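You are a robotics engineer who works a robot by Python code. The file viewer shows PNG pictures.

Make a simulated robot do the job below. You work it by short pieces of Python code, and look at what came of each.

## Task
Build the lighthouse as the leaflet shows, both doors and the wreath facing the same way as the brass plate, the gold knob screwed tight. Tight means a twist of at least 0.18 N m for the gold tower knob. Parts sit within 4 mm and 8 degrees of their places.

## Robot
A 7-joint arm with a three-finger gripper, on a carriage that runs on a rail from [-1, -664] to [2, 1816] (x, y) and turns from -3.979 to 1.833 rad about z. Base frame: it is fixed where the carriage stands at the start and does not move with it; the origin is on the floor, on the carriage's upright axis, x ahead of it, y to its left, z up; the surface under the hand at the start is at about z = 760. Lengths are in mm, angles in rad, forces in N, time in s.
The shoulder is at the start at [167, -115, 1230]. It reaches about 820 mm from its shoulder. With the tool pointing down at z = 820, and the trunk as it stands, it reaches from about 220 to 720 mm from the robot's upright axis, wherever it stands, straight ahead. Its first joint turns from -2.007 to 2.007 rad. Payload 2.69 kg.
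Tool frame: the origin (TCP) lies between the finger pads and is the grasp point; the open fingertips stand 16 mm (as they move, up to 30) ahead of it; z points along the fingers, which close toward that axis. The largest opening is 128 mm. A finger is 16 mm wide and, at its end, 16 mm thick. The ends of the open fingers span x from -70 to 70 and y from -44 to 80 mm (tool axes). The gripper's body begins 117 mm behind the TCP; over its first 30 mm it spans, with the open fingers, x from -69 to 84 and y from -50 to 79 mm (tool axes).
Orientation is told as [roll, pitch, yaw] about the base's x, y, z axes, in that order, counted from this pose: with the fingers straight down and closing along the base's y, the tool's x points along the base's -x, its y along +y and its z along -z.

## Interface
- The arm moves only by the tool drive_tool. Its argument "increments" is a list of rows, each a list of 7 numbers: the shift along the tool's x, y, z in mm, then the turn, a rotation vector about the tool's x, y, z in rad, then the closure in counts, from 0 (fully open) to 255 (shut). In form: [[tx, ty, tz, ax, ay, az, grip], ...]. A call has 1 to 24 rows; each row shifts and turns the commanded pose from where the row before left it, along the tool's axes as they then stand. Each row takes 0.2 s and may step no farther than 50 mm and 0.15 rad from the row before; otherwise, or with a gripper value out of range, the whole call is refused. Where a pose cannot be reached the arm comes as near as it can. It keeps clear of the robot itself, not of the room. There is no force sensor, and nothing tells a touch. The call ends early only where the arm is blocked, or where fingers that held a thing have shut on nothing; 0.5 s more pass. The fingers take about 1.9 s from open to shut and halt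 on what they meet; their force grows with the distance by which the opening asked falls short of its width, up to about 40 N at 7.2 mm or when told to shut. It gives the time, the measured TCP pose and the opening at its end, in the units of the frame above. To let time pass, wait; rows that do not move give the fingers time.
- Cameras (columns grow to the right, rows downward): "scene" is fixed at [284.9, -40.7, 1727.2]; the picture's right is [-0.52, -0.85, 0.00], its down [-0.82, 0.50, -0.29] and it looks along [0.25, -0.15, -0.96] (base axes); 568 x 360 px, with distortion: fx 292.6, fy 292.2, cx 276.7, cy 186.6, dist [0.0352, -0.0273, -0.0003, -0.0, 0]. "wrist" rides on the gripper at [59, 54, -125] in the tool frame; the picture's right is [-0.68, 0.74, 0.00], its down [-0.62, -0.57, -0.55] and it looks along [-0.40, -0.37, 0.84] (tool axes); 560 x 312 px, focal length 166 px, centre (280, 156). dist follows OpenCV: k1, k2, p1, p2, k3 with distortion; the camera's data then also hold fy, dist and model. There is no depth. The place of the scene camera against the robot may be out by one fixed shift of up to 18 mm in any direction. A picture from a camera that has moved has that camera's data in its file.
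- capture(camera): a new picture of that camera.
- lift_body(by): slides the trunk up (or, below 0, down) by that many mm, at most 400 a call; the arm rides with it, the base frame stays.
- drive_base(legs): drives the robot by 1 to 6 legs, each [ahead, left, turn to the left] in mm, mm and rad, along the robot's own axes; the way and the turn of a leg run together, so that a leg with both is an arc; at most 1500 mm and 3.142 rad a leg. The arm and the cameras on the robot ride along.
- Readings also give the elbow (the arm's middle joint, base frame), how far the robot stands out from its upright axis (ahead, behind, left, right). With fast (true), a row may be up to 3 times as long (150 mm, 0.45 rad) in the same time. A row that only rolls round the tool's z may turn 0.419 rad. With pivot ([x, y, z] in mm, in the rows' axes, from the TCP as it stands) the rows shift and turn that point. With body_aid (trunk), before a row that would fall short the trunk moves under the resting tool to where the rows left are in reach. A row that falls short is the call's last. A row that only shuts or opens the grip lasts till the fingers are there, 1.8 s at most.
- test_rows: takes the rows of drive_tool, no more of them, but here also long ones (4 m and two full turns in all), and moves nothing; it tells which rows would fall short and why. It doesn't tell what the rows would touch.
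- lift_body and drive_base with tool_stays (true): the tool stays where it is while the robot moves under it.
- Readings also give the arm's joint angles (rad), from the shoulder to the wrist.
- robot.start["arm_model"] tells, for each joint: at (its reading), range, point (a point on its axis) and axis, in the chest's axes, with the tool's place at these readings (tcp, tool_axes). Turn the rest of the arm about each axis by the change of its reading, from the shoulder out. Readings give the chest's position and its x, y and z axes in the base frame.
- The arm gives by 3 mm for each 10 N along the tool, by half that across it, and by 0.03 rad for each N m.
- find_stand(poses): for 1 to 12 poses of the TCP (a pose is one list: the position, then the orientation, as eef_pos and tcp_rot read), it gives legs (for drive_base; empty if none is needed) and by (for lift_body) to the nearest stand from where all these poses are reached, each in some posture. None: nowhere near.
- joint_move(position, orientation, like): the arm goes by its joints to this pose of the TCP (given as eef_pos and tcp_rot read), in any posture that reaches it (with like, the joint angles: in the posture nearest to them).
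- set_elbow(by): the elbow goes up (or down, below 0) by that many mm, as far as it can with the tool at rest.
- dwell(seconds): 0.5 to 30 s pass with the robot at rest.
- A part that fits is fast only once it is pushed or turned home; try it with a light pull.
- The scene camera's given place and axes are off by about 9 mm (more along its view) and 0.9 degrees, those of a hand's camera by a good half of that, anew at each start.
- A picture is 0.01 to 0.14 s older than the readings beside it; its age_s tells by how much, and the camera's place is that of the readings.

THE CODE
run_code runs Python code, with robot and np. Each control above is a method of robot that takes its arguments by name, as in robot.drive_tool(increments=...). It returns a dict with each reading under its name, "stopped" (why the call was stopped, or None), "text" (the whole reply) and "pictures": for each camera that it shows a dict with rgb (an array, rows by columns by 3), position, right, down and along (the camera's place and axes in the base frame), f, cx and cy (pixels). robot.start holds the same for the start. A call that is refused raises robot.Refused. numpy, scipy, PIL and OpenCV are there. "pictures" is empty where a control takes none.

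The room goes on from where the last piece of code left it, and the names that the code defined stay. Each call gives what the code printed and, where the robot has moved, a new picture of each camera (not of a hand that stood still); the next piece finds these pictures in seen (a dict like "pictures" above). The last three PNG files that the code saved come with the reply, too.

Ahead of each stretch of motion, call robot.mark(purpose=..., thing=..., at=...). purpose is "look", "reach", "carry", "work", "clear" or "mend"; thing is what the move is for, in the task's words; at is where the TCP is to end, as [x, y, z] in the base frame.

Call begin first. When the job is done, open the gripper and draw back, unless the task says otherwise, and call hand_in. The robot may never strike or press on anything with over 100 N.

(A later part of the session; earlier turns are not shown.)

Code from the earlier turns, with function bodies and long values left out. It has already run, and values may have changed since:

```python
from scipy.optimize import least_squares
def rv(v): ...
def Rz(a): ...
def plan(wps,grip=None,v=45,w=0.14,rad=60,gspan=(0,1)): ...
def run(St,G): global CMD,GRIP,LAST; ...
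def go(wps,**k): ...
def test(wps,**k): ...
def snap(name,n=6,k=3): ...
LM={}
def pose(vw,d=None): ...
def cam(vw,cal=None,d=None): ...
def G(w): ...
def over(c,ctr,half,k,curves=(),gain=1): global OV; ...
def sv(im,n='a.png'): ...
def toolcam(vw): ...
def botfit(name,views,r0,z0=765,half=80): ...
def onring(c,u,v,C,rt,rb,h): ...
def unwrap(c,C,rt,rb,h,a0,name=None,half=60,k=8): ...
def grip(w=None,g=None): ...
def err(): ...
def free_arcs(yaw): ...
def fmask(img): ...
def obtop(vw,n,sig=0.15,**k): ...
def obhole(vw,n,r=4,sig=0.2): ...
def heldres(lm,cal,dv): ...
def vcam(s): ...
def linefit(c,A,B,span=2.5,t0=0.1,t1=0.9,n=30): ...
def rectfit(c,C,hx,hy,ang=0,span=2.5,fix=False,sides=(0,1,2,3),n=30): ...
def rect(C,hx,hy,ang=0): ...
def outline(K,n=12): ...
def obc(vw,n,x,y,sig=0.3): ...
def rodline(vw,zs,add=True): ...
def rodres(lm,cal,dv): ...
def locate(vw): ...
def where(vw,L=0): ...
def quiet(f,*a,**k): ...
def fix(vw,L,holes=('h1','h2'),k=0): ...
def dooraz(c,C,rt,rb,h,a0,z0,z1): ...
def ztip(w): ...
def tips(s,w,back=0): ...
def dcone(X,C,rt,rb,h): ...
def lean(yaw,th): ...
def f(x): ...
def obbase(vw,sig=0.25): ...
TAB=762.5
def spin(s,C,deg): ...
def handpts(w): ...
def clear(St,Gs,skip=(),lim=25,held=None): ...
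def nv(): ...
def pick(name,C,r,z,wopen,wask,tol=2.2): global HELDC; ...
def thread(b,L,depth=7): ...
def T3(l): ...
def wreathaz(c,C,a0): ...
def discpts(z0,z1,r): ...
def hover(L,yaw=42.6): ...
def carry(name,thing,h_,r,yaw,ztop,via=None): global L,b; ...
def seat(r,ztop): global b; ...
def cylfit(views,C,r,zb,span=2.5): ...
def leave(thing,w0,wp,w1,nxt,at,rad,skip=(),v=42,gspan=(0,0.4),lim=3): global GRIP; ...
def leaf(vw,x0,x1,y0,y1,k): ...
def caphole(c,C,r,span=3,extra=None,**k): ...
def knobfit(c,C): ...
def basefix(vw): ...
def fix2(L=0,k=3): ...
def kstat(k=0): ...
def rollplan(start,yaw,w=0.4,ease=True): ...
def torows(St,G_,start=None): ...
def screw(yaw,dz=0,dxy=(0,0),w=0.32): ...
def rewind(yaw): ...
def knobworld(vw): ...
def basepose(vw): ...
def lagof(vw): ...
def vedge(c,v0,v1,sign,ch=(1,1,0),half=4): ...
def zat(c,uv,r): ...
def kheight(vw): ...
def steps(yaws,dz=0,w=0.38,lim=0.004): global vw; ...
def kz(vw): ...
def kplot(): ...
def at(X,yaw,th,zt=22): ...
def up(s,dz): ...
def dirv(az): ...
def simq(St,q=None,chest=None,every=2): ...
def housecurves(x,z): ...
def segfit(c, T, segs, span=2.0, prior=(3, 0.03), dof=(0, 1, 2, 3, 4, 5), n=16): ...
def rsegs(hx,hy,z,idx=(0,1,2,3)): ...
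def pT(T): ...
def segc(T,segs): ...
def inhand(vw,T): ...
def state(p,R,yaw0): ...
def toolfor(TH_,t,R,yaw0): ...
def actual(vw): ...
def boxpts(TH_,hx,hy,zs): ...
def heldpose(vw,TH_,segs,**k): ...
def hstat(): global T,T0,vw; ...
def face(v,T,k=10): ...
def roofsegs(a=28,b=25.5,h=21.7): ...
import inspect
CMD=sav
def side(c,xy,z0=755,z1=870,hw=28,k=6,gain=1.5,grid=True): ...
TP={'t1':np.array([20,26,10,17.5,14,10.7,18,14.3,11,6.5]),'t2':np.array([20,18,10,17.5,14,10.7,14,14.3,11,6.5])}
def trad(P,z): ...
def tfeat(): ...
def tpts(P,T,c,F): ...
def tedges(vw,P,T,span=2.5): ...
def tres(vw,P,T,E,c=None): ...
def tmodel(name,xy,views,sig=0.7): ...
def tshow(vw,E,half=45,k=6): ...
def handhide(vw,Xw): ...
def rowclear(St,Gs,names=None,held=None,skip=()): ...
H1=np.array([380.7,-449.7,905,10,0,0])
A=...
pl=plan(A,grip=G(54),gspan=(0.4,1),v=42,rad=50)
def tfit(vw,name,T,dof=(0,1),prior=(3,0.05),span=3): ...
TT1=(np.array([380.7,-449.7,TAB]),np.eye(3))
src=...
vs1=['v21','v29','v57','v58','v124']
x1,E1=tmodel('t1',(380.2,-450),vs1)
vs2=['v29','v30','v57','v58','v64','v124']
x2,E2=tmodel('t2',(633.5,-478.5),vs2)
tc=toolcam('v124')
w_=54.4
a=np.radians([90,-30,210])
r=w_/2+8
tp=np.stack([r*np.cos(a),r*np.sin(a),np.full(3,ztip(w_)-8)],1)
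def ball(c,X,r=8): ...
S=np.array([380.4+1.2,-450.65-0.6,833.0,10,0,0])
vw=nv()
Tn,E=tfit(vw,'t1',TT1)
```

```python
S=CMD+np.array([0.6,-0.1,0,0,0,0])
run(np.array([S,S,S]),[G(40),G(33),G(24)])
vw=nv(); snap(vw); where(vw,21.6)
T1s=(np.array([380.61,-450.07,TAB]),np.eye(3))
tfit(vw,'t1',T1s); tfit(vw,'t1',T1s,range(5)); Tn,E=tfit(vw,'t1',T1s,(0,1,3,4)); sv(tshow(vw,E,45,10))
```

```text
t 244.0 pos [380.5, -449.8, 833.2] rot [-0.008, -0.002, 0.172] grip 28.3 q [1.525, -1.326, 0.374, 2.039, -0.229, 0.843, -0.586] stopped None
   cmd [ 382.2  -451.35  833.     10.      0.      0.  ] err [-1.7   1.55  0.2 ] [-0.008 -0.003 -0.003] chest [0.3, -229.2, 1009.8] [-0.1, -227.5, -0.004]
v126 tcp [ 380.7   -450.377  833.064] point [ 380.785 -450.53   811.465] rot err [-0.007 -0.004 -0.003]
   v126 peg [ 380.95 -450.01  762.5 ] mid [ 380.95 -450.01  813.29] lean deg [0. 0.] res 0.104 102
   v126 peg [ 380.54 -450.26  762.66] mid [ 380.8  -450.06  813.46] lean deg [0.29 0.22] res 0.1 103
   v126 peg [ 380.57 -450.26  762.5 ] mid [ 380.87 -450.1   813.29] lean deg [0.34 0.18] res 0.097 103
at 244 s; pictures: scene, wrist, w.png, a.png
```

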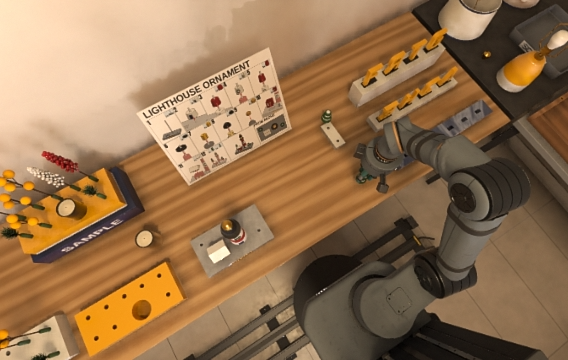

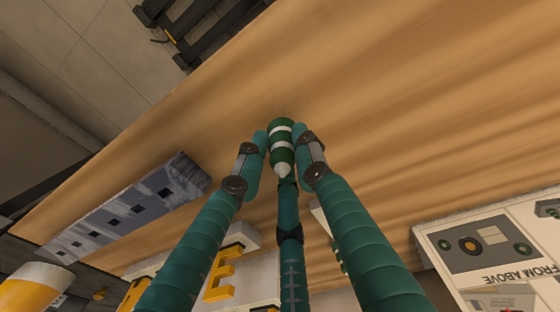

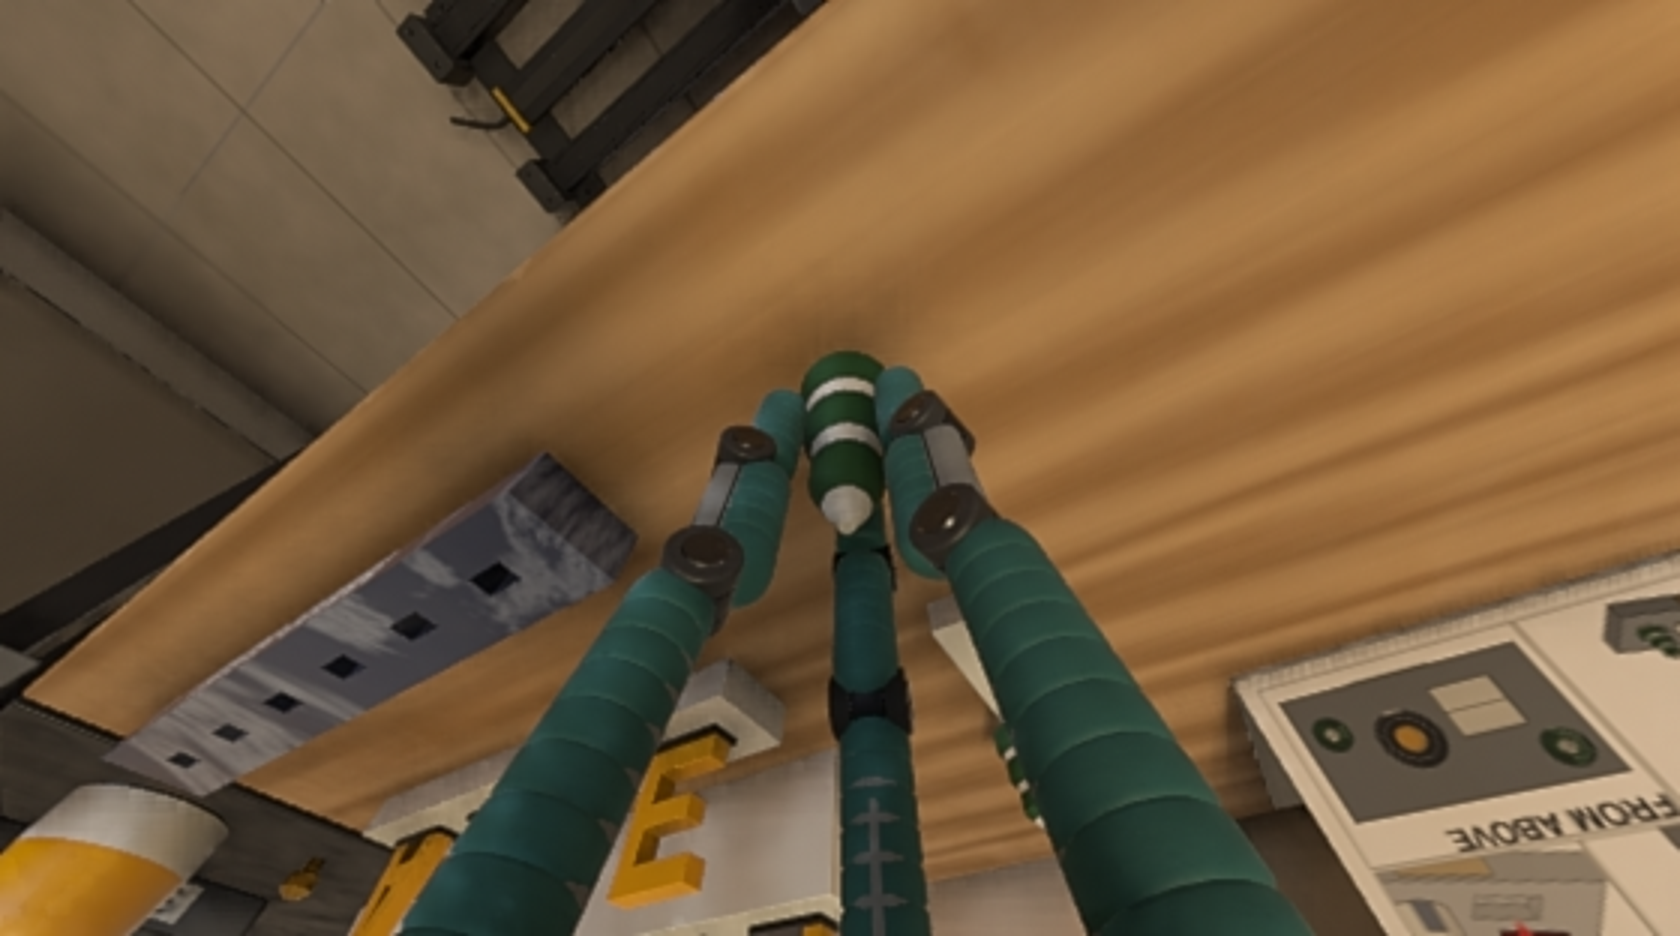

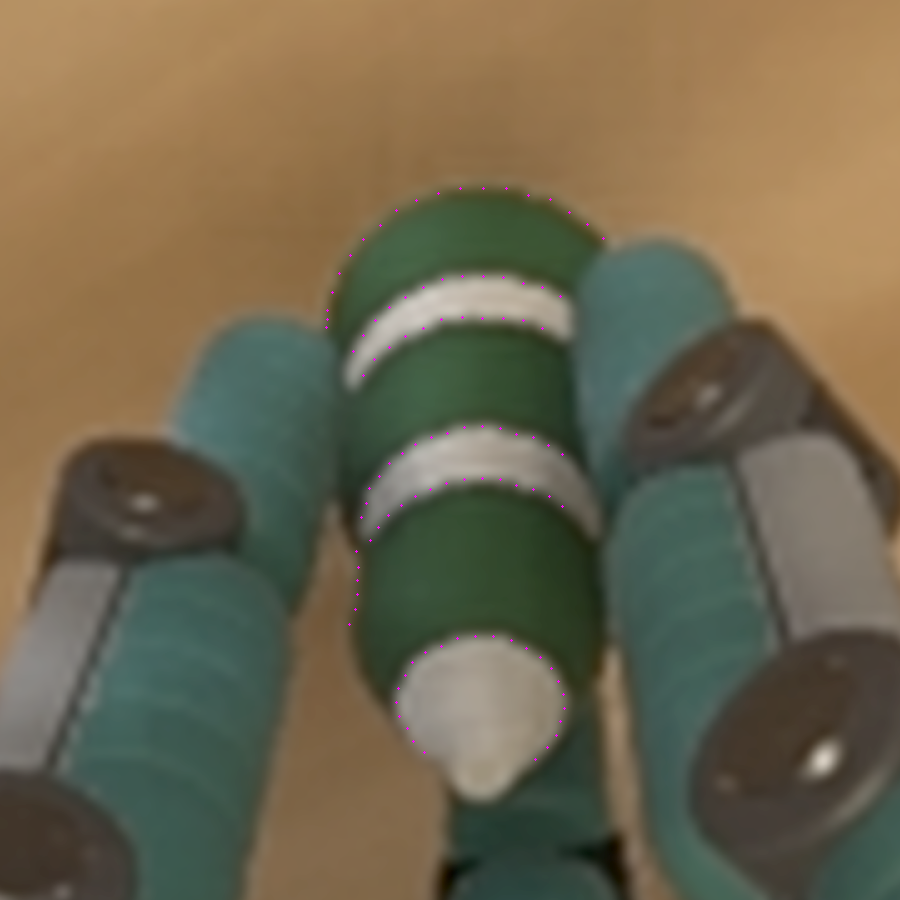

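```python
T1H=inhand('v126',Tn); print(T1H)
def treepts(TH_,name):
    P=TP[name]; o=[]
    for z in np.r_[0.1,7,14,np.arange(P[0]+.1,P[0]+3*P[1],4.2)]:
        r=float(trad(P,np.array(z)))
        o+=[[*(TH_[0]+TH_[1]@[r*np.cos(a),r*np.sin(a),z]),0] for a in np.arange(0,6.28,.5)]
    return np.array(o)
def treetool(TH_,peg,yaw):
    # tool state with this yaw that holds the tree upright with its peg's end at peg
    a=0
    for it in range(4):
        s=toolfor(TH_,peg,Rz(a),yaw); a+=np.radians(yaw-s[3])
    return s
h2=np.array(LM['h2']); print(h2)
SE=treetool(T1H,h2-[0,0,14],50); Hh=treetool(T1H,h2+[0,-1,7],50); print(SE,Hh)
held=treepts(T1H,'t1')
wps=[up(CMD,40),np.array([555,-130,905,30,0,0]),np.array([565,70,905,45,0,0]),up(Hh,35)+[12,8,0,0,0,0],Hh]
pl=plan(wps,v=40,rad=60); m=clear(*pl,held=held,skip=('t1','t1b'),lim=50); rowclear(pl[0][-9:],pl[1][-9:],held=held); simq(pl[0],every=3); test(wps,v=40,rad=60)
```

```text
(array([ 0.296,  0.678, 70.56 ]), array([[-0.985, -0.171, -0.009],
       [-0.17 ,  0.985, -0.005],
       [ 0.01 , -0.004, -1.   ]]))
[465.988 117.7   788.521]
[465.994 117.253 845.084  50.      0.193  -0.571] [465.994 116.253 866.084  50.      0.193  -0.571]
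20 rows, clearance {'knob': (21.4, 14), 's8': (36.2, 14), 's7': (39.8, 14), 'rod': (41.8, 14), 'house': (22.1, 19)}
((557, -84, 905, 33), (55, 'knob'), 'roof', 153)
((559, -45, 905, 36), (32, 'knob'), 'roof', 130)
((561, -6, 905, 39), (22, 'knob'), 'roof', 114)
((561, 33, 905, 42), (28, 'knob'), 'roof', 107)
((549, 69, 904, 45), (40, 'knob'), 'roof', 94)
((522, 97, 903, 47), (52, 'knob'), 'roof', 67)
((489, 115, 895, 49), (44, 'house'), 'roof', 36)
((471, 118, 878, 50), (27, 'house'), 'roof', 18)
((466, 116, 866, 50), (22, 'house'), 'roof', 13)
0 [ 383. -450.  848.   10.    0.    0.] [ 1.51 -1.31  0.34  2.01 -0.24  0.92 -0.62] 0.0
3 [ 429. -364.  882.   15.    0.    0.] [ 1.31 -1.37  0.31  1.9  -0.3   1.09 -0.51] 0.0
6 [ 484. -262.  892.   22.    0.    0.] [ 1.07 -1.36  0.4   1.7  -0.34  1.22 -0.42] 0.0
9 [ 538. -159.  902.   28.    0.    0.] [ 0.77 -1.23  0.54  1.41 -0.4   1.4  -0.43] 0.0
12 [559. -45. 905.  36.   0.   0.] [ 0.47 -1.09  0.67  1.16 -0.46  1.55 -0.47] 0.0
15 [549.  69. 904.  45.   0.  -0.] [ 0.16 -0.93  0.79  0.94 -0.51  1.69 -0.53] 0.0
18 [471. 118. 878.  50.   0.  -1.] [ 0.24 -1.22  0.78  1.07 -0.45  1.52 -0.33] 0.0
19 [466. 116. 866.  50.   0.  -1.] [ 0.27 -1.26  0.79  1.1  -0.43  1.47 -0.3 ] 0.0
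20 rows: every row is in reach
at 244 s; pictures: scene, wrist
```

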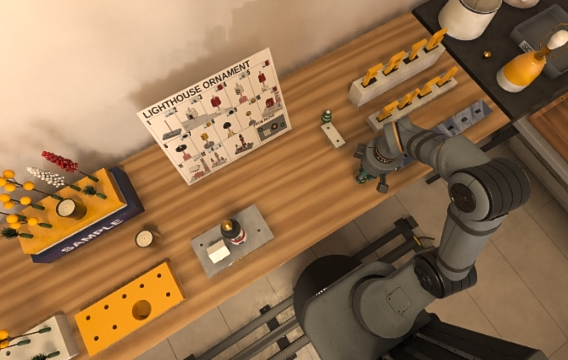

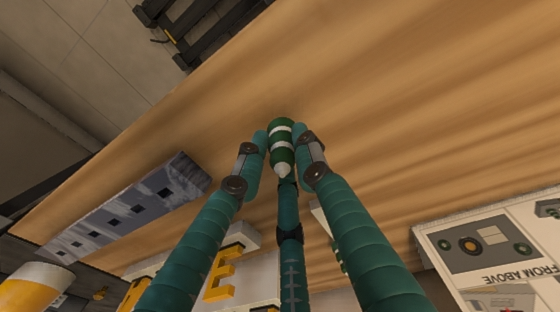

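```python
wps=[up(CMD,40),np.array([580,-130,905,25,0,0]),np.array([585,75,905,40,0,0]),up(Hh,32)+[14,10,0,0,0,0],Hh]
pl=plan(wps,v=38,rad=60); m=clear(*pl,held=held,skip=('t1','t1b'),lim=60)
robot.mark(purpose='carry',thing='tall tree',at=SE[:3].tolist())
run(*pl)
def treenow(TH_,name,dof=range(5)):
    vw,X=fix2(21.6); p,R=pose(vw); T0=(p+R@TH_[0],R@TH_[1]); print('   by the grasp',T0[0].round(2),np.degrees(T0[1][:2,2]).round(2))
    Tn,E=tfit(vw,name,T0,dof,prior=(1,0.05)); sv(tshow(vw,E,45,10)); return vw,T0,Tn
vw,T0,Tn=treenow(T1H,'t1')
```

```text
22 rows, clearance {'knob': (41.2, 15), 's7': (46.8, 21), 's8': (52.1, 15), 'rod': (59.3, 15), 'house': (22.1, 21), 's5': (51.2, 21), 's6': (52.6, 21), 's3': (58.1, 21), 's4': (59.4, 21)}
t 248.9 pos [467.0, 117.7, 866.8] rot [-0.006, -0.007, 0.866] grip 28.3 q [0.284, -1.279, 0.808, 1.063, -0.447, 1.504, -0.305] stopped None
   cmd [465.994 116.253 866.084  50.      0.193  -0.571] err [1.006 1.447 0.716] [-0.002  0.001 -0.007] chest [0.8, -227.7, 1008.6] [-0.1, -227.4, -0.004]
  fit (1, [24, 16, 15, 22], np.float64(8.7))
v127 tcp [466.789 117.197 866.139] point [467.    117.186 844.54 ] rot err [-0.    -0.01  -0.008]
   by the grasp [466.77 117.37 795.58] [0.01 0.22]
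   v127 peg [466.89 117.35 794.96] mid [467.05 117.55 845.76] lean deg [0.18 0.23] res 0.099 103
at 249 s; pictures: scene, wrist, w.png, a.png
```

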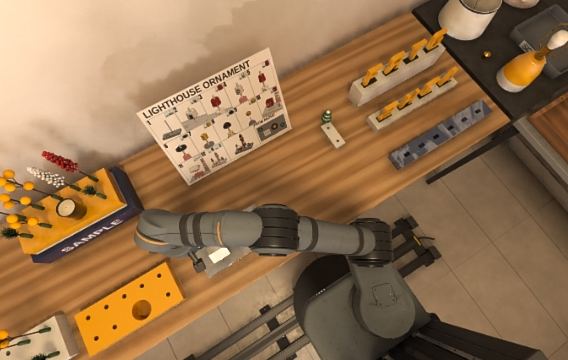

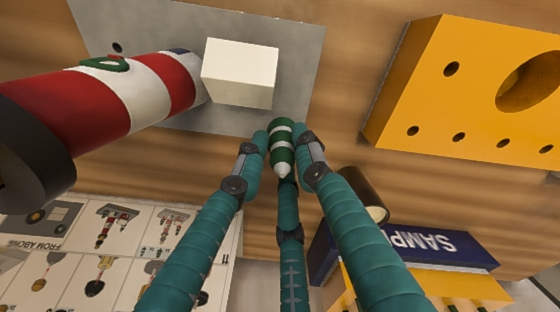

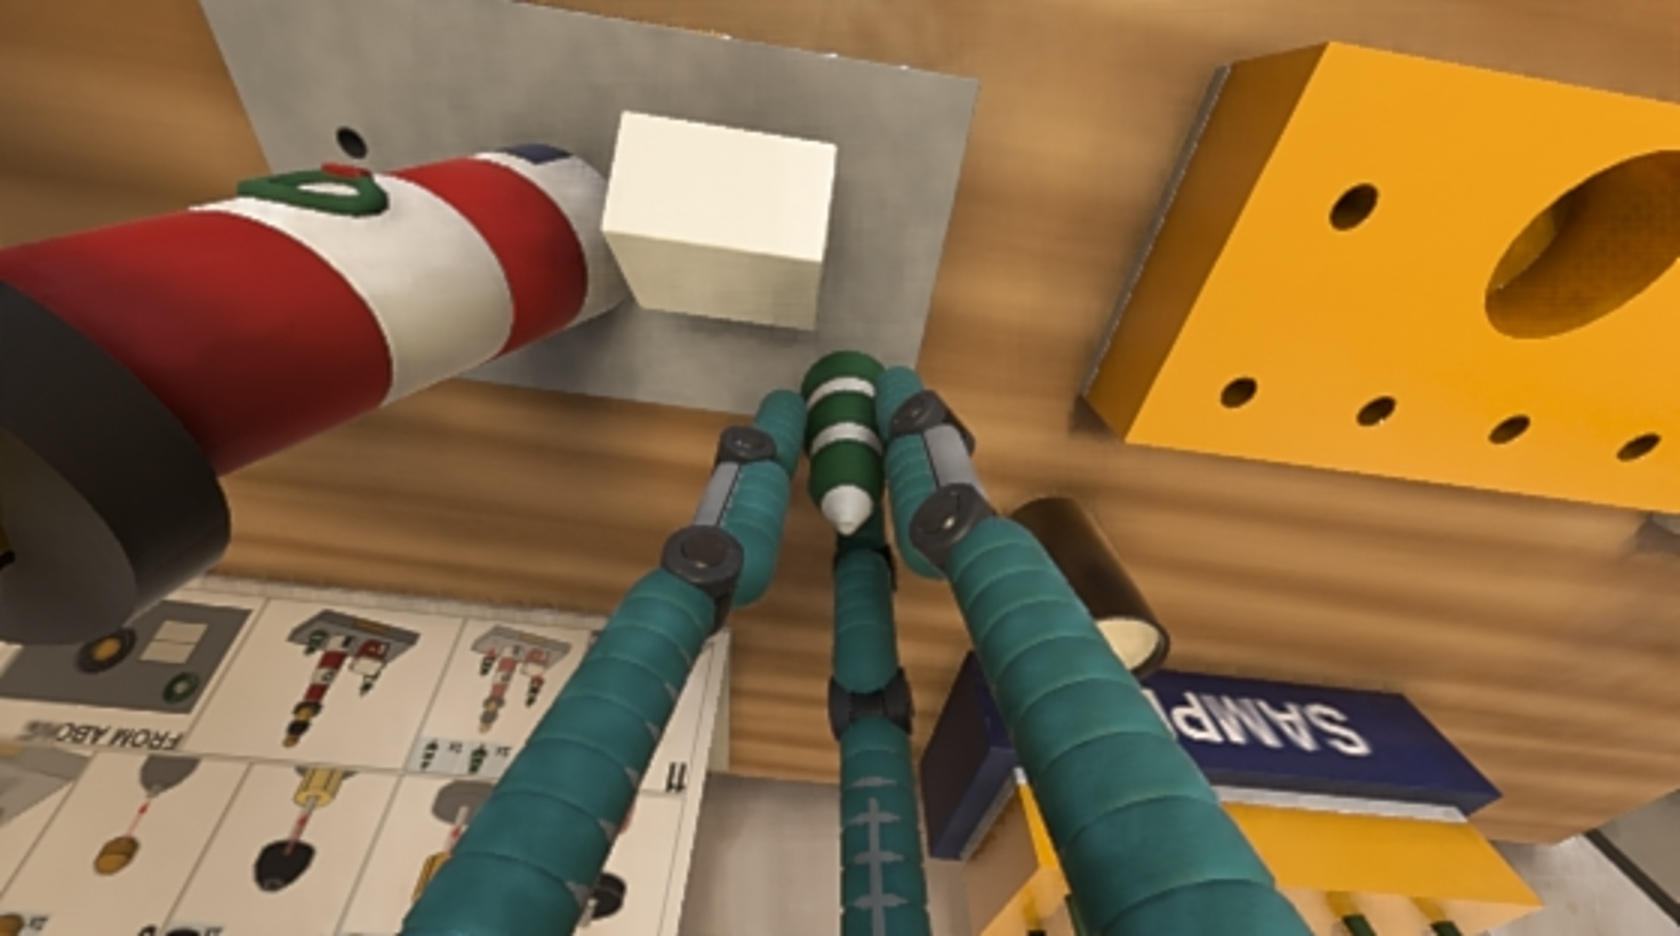

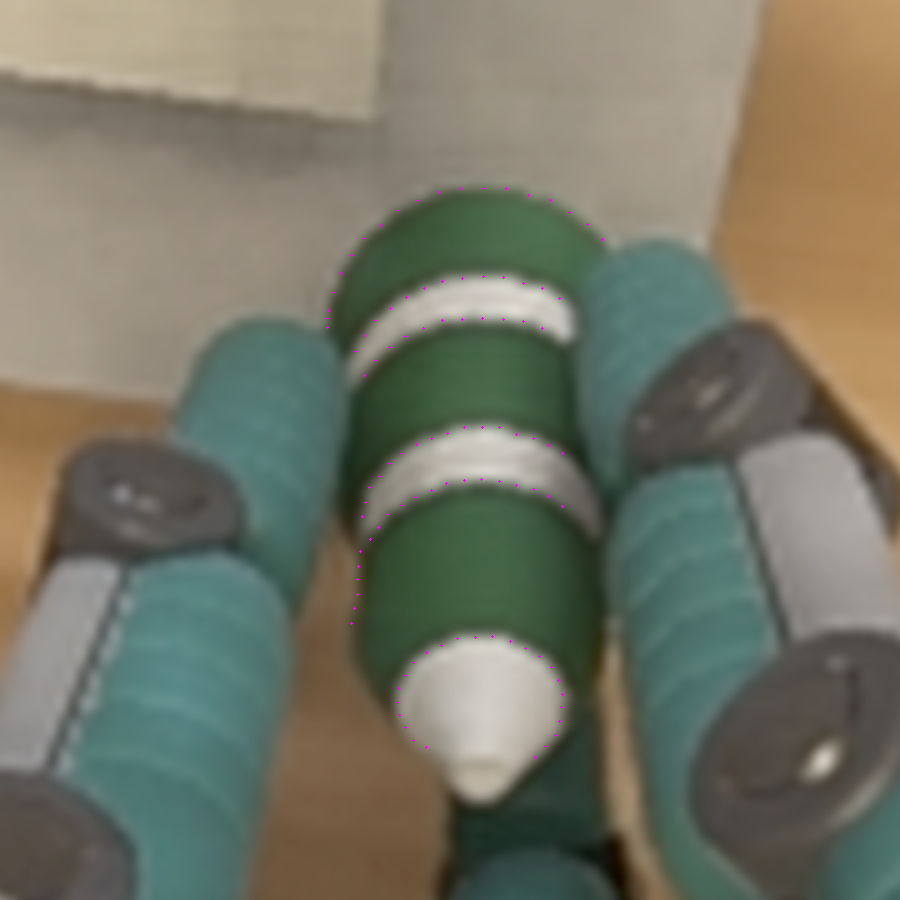

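```python
S=CMD+np.array([-1.0,0.2,0,0,0,0])
go([up(S,-3),up(S,-10)],v=4,rad=2)
vw,T0,Tn=treenow(T1H,'t1')
```

```text
t 250.2 pos [465.8, 117.9, 856.3] rot [-0.008, -0.007, 0.866] grip 28.3 q [0.3, -1.3, 0.824, 1.073, -0.433, 1.47, -0.288] stopped None
   cmd [464.994 116.453 856.084  50.      0.193  -0.571] err [0.806 1.447 0.216] [-0.003 -0.001 -0.007] chest [0.7, -227.8, 1008.5] [-0.1, -227.5, -0.004]
  fit (1, [24, 16, 19, 21], np.float64(8.4))
v128 tcp [465.264 117.352 856.219] point [465.487 117.349 834.62 ] rot err [-0.    -0.01  -0.007]
   by the grasp [465.28 117.56 785.66] [-0.02  0.19]
   v128 peg [465.36 117.5  785.27] mid [465.43 117.71 836.07] lean deg [0.08 0.23] res 0.099 103
at 250 s; pictures: scene, wrist, w.png, a.png
```

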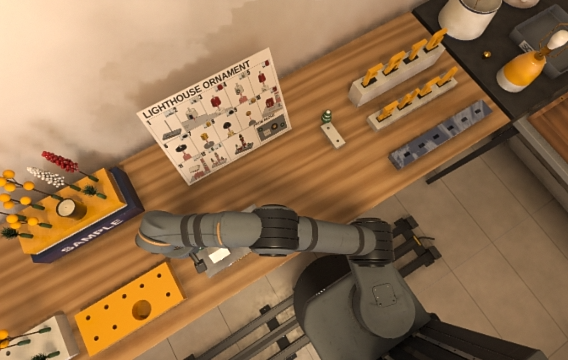

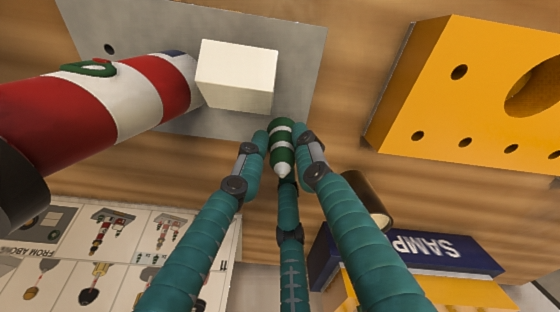

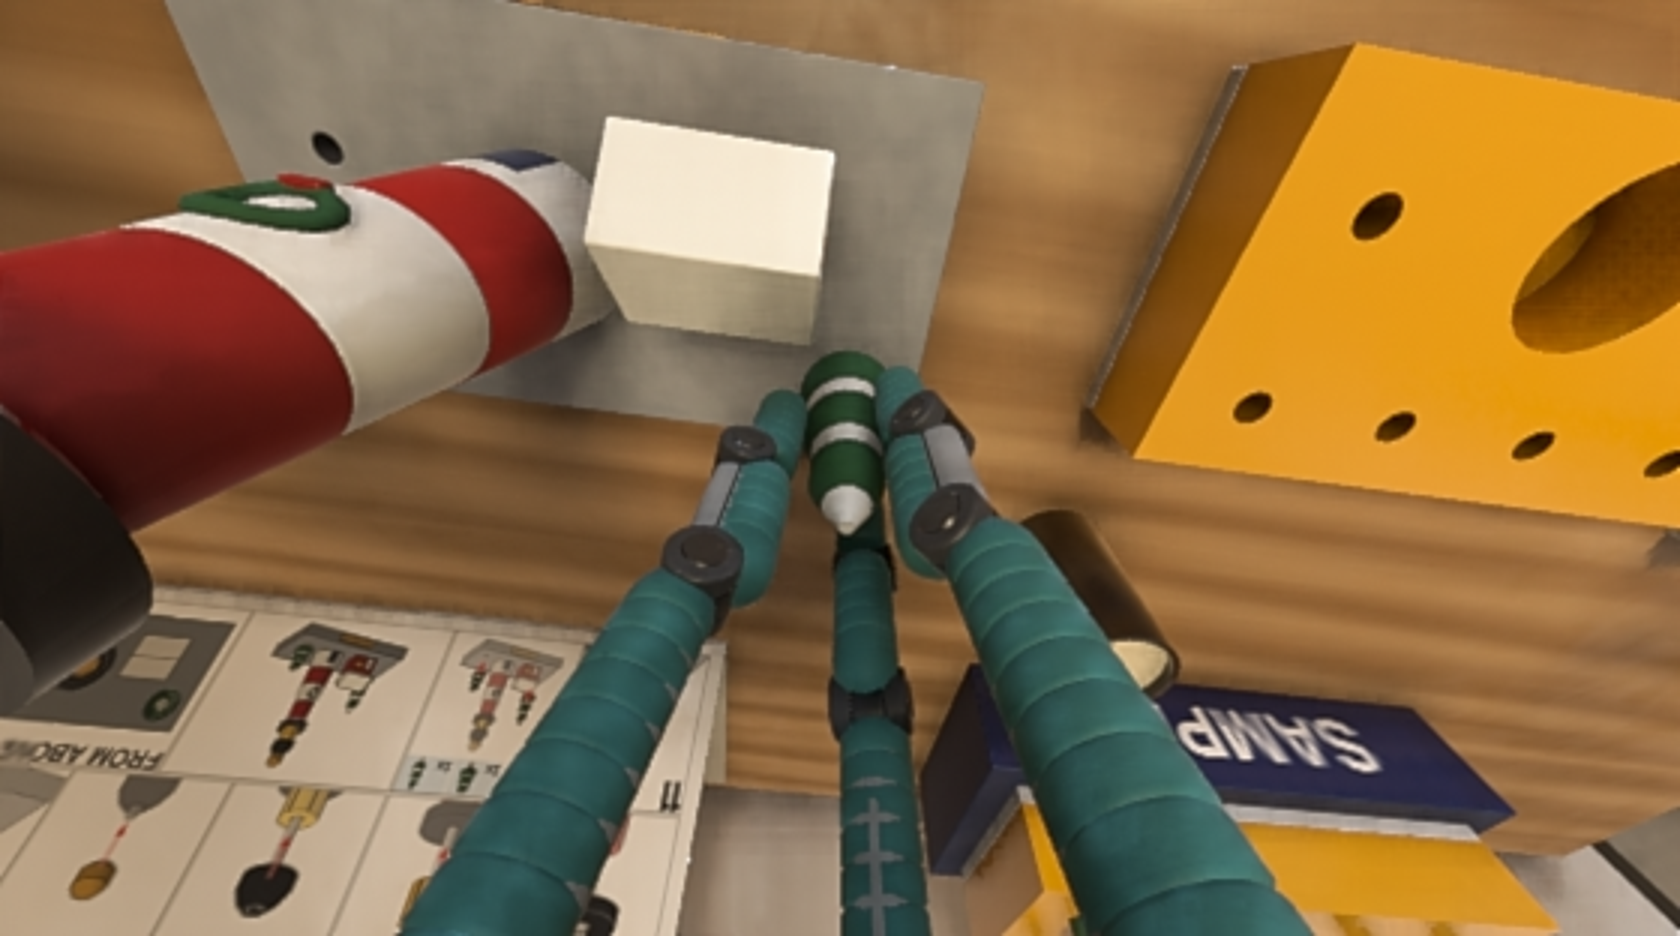

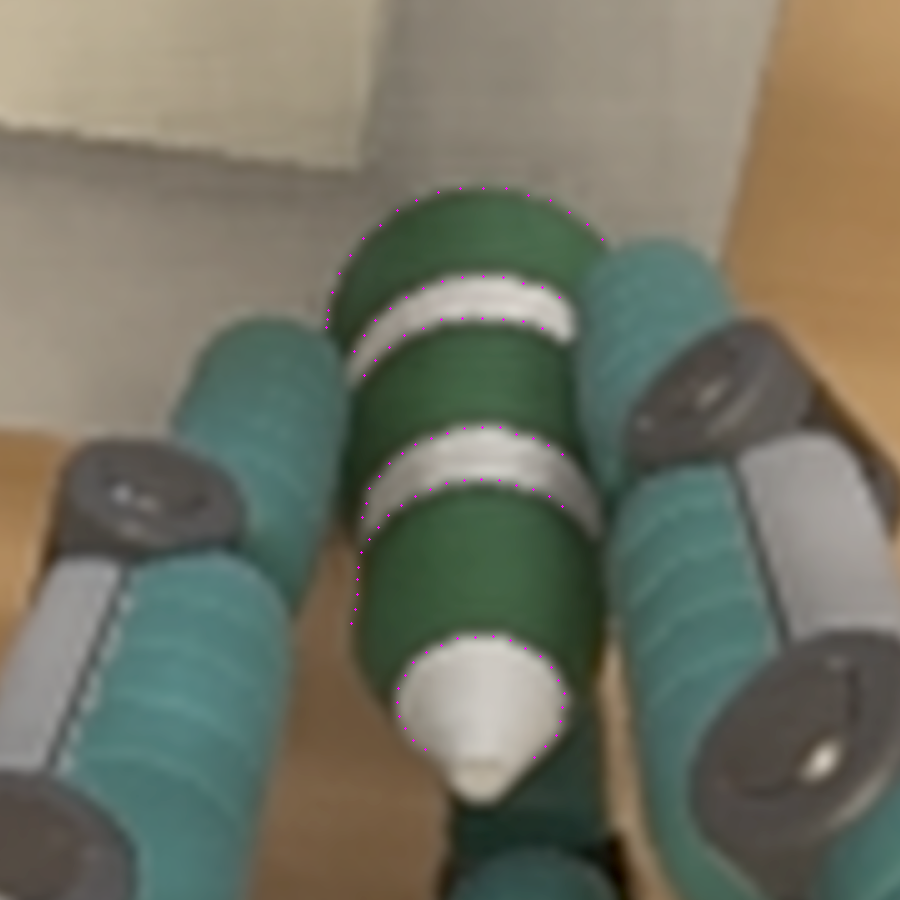

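```python
S=CMD+np.array([0.5,0.1,-15,0,0,0])
robot.mark(purpose='work',thing='tall tree',at=S[:3].tolist())
go([S],v=5)
vw,T0,Tn=treenow(T1H,'t1')
```

```text
t 251.4 pos [466.4, 117.3, 847.1] rot [-0.009, -0.009, 0.864] grip 28.3 q [0.307, -1.307, 0.843, 1.075, -0.422, 1.44, -0.278] stopped None
   cmd [465.494 116.553 841.084  50.      0.193  -0.571] err [0.906 0.747 6.016] [-0.002 -0.003 -0.009] chest [-1.6, -229.2, 1008.8] [-0.1, -227.5, -0.004]
  fit (1, [24, 14, 17, 19], np.float64(6.2))
v129 tcp [465.646 117.592 847.286] point [465.902 117.623 825.688] rot err [ 0.002 -0.012 -0.008]
   by the grasp [465.78 117.91 776.72] [-0.11  0.11]
   v129 peg [465.76 117.86 776.58] mid [465.72 117.98 827.37] lean deg [-0.04  0.14] res 0.097 103
at 251 s; pictures: scene, wrist, w.png, a.png
```

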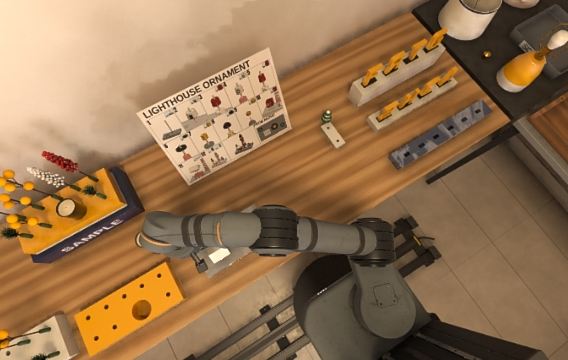

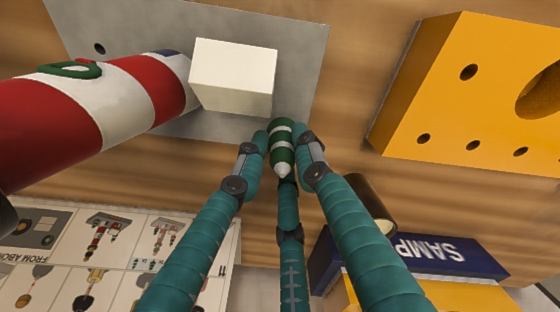

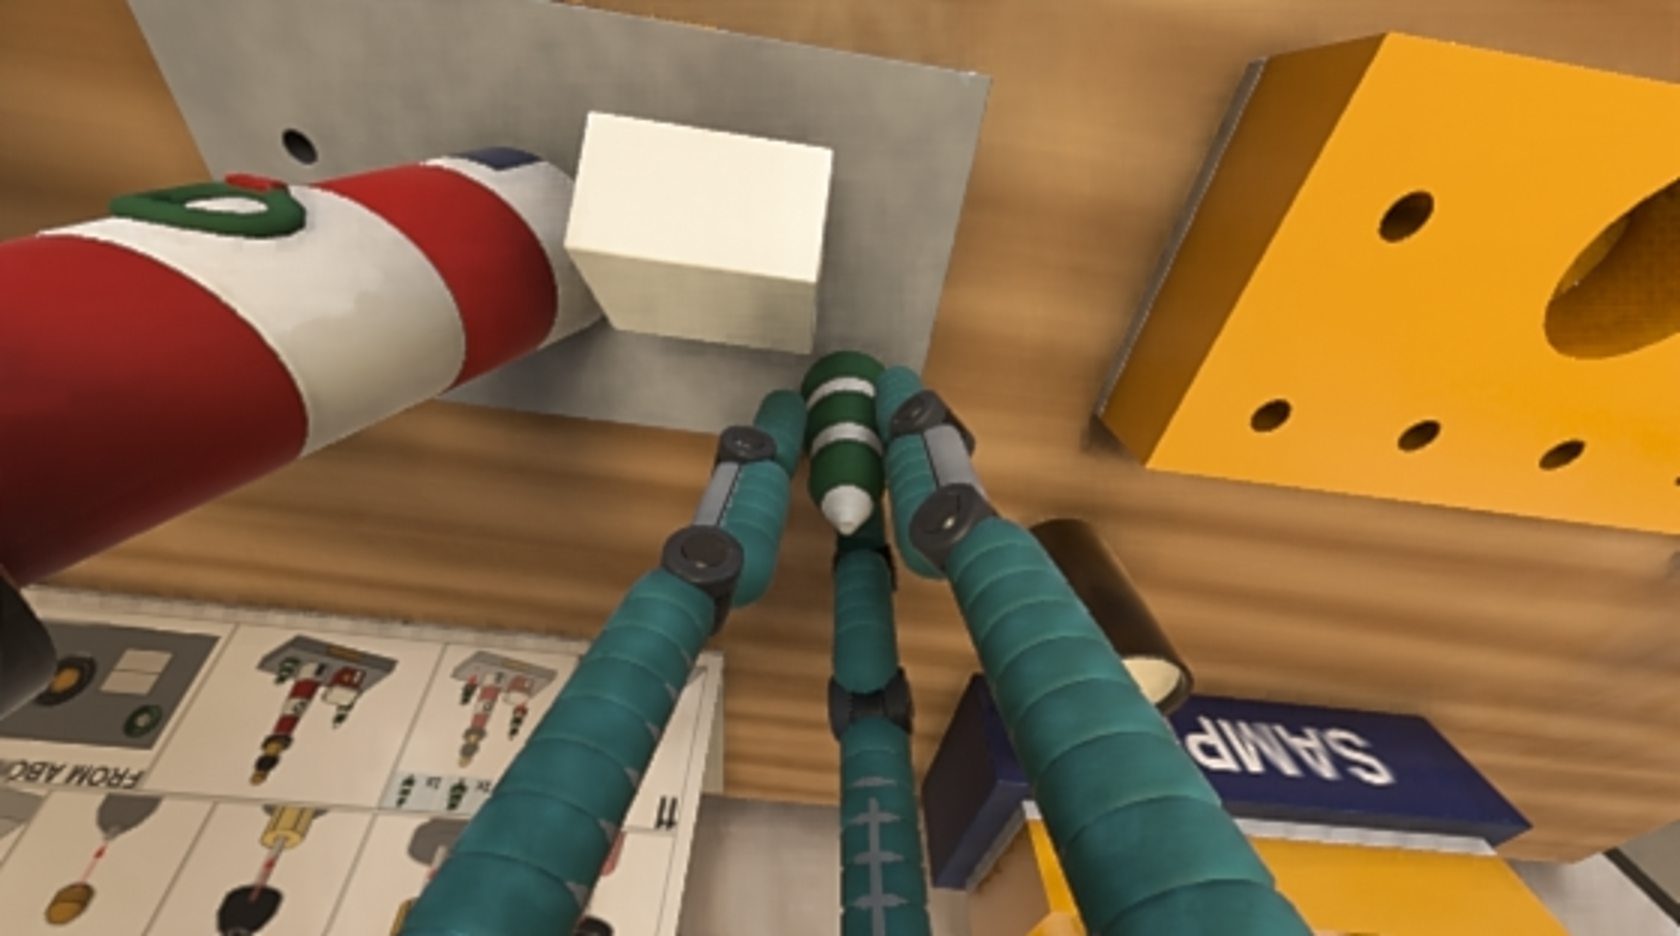

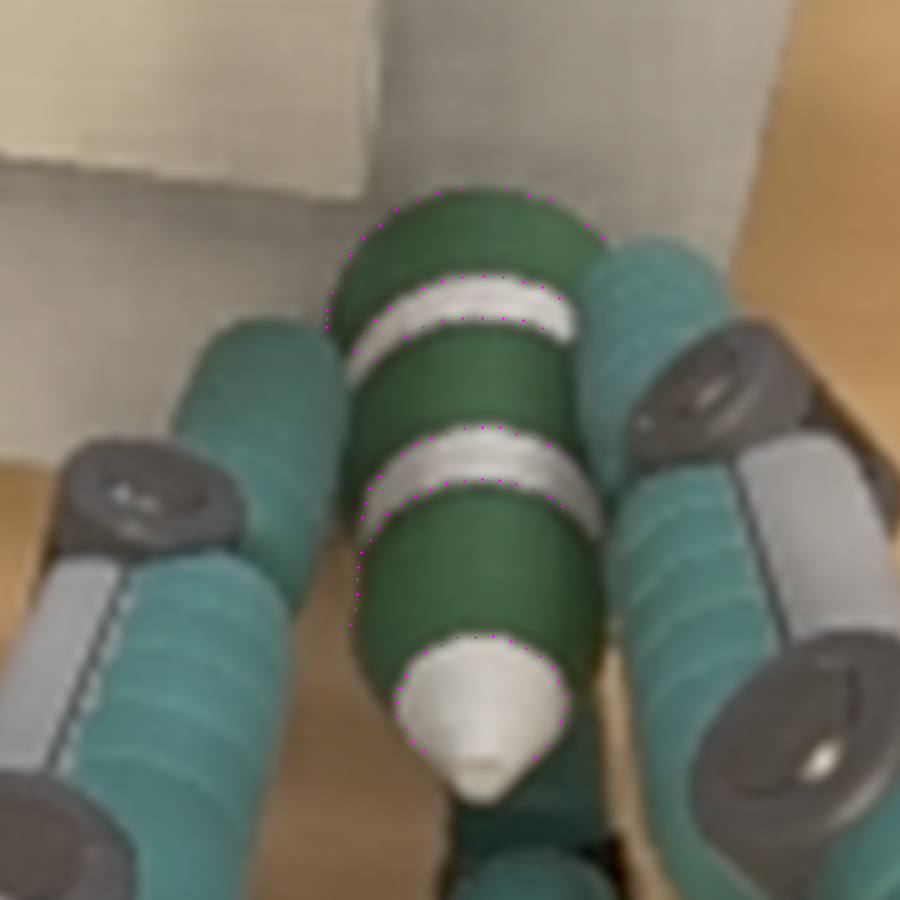

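```python
S=CMD.copy(); S[2]=849.6
robot.mark(purpose='work',thing='tall tree',at=S[:3].tolist())
go([S],v=5)
vw,T0,Tn=treenow(T1H,'t1')
sv(np.hstack([side(cam(v_),(380.6,-450.3),755,800,22,9) for v_ in('v104','v118','v121','v123')]),'b.png')
```

```text
t 252.5 pos [465.1, 116.8, 850.4] rot [-0.007, -0.007, 0.866] grip 28.3 q [0.304, -1.304, 0.834, 1.08, -0.426, 1.449, -0.281] stopped None
   cmd [465.494 116.553 849.6    50.      0.193  -0.571] err [-0.394  0.247  0.8  ] [-0.003  0.    -0.007] chest [0.1, -228.4, 1008.9] [-0.1, -227.4, -0.004]
  fit (1, [24, 14, 17, 20], np.float64(7.5))
v130 tcp [465.528 117.492 849.648] point [465.749 117.505 828.049] rot err [ 0.001 -0.01  -0.007]
   by the grasp [465.54 117.75 779.09] [-0.02  0.16]
   v130 peg [465.51 117.69 779.04] mid [465.54 117.87 829.84] lean deg [0.04 0.21] res 0.101 103
at 253 s; pictures: scene, wrist, w.png, a.png, b.png
```

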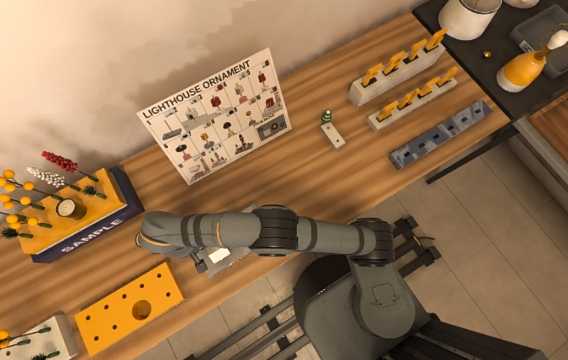

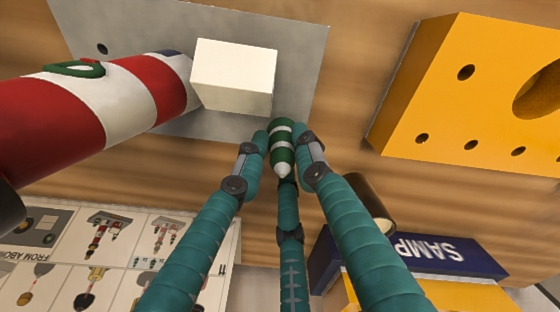

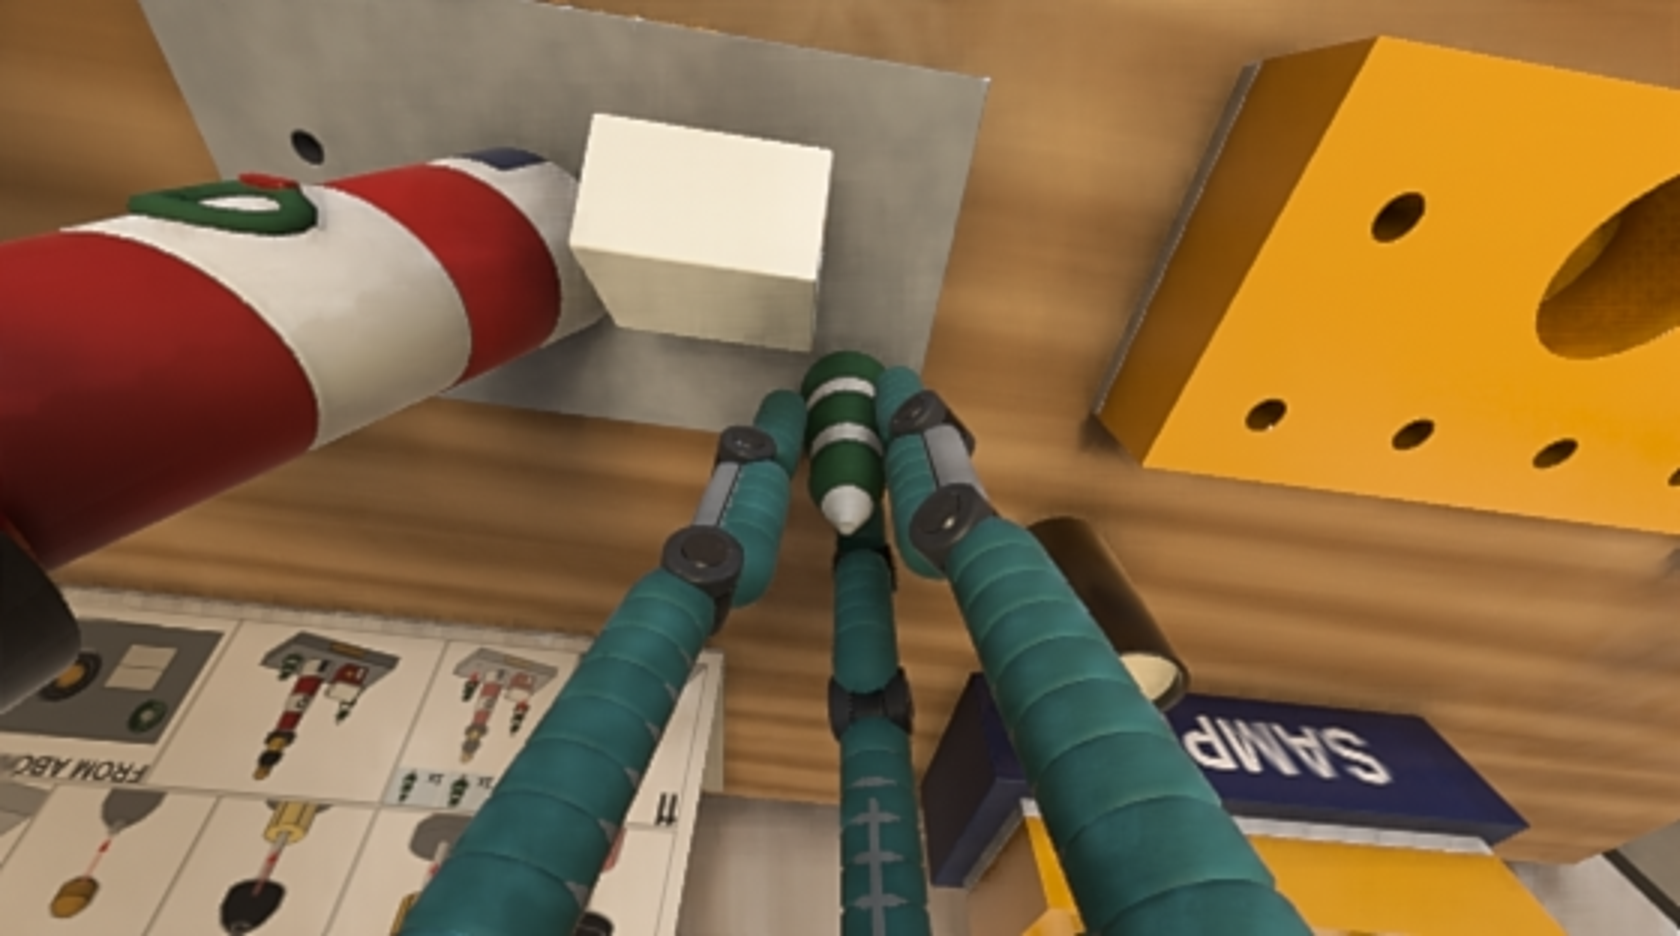

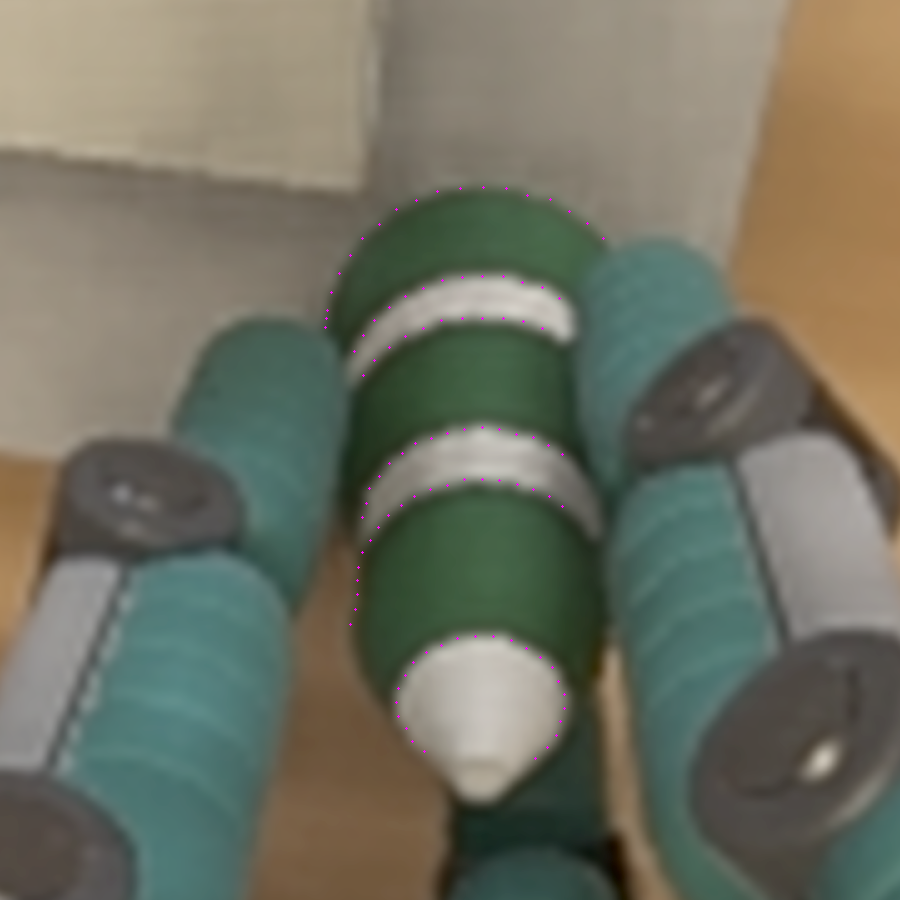

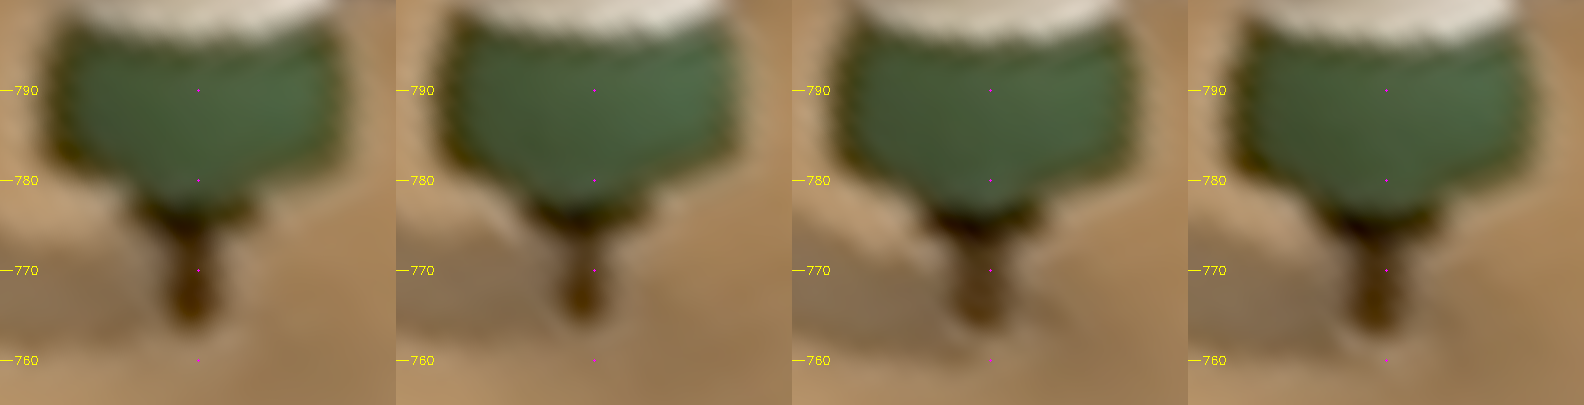

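```python
S=CMD.copy(); S[2]=838.5; S[0]+=0.3
robot.mark(purpose='work',thing='tall tree',at=S[:3].tolist())
go([S],v=5)
vw,T0,Tn=treenow(T1H,'t1')
```

```text
t 253.9 pos [466.0, 118.0, 846.2] rot [-0.007, -0.014, 0.865] grip 28.3 q [0.311, -1.311, 0.843, 1.082, -0.419, 1.428, -0.271] stopped None
   cmd [465.794 116.553 838.5    50.      0.193  -0.571] err [0.206 1.447 7.7  ] [ 0.003 -0.004 -0.008] chest [-1.6, -229.1, 1008.7] [-0.1, -227.5, -0.004]
  fit (1, [24, 14, 14, 20], np.float64(6.1))
v131 tcp [465.538 117.609 846.073] point [465.84  117.707 824.476] rot err [ 0.005 -0.014 -0.008]
   by the grasp [465.82 118.14 775.51] [-0.23 -0.07]
   v131 peg [465.66 117.86 776.65] mid [465.59 118.07 827.45] lean deg [-0.08  0.23] res 0.101 102
at 254 s; pictures: scene, wrist, w.png, a.png
```

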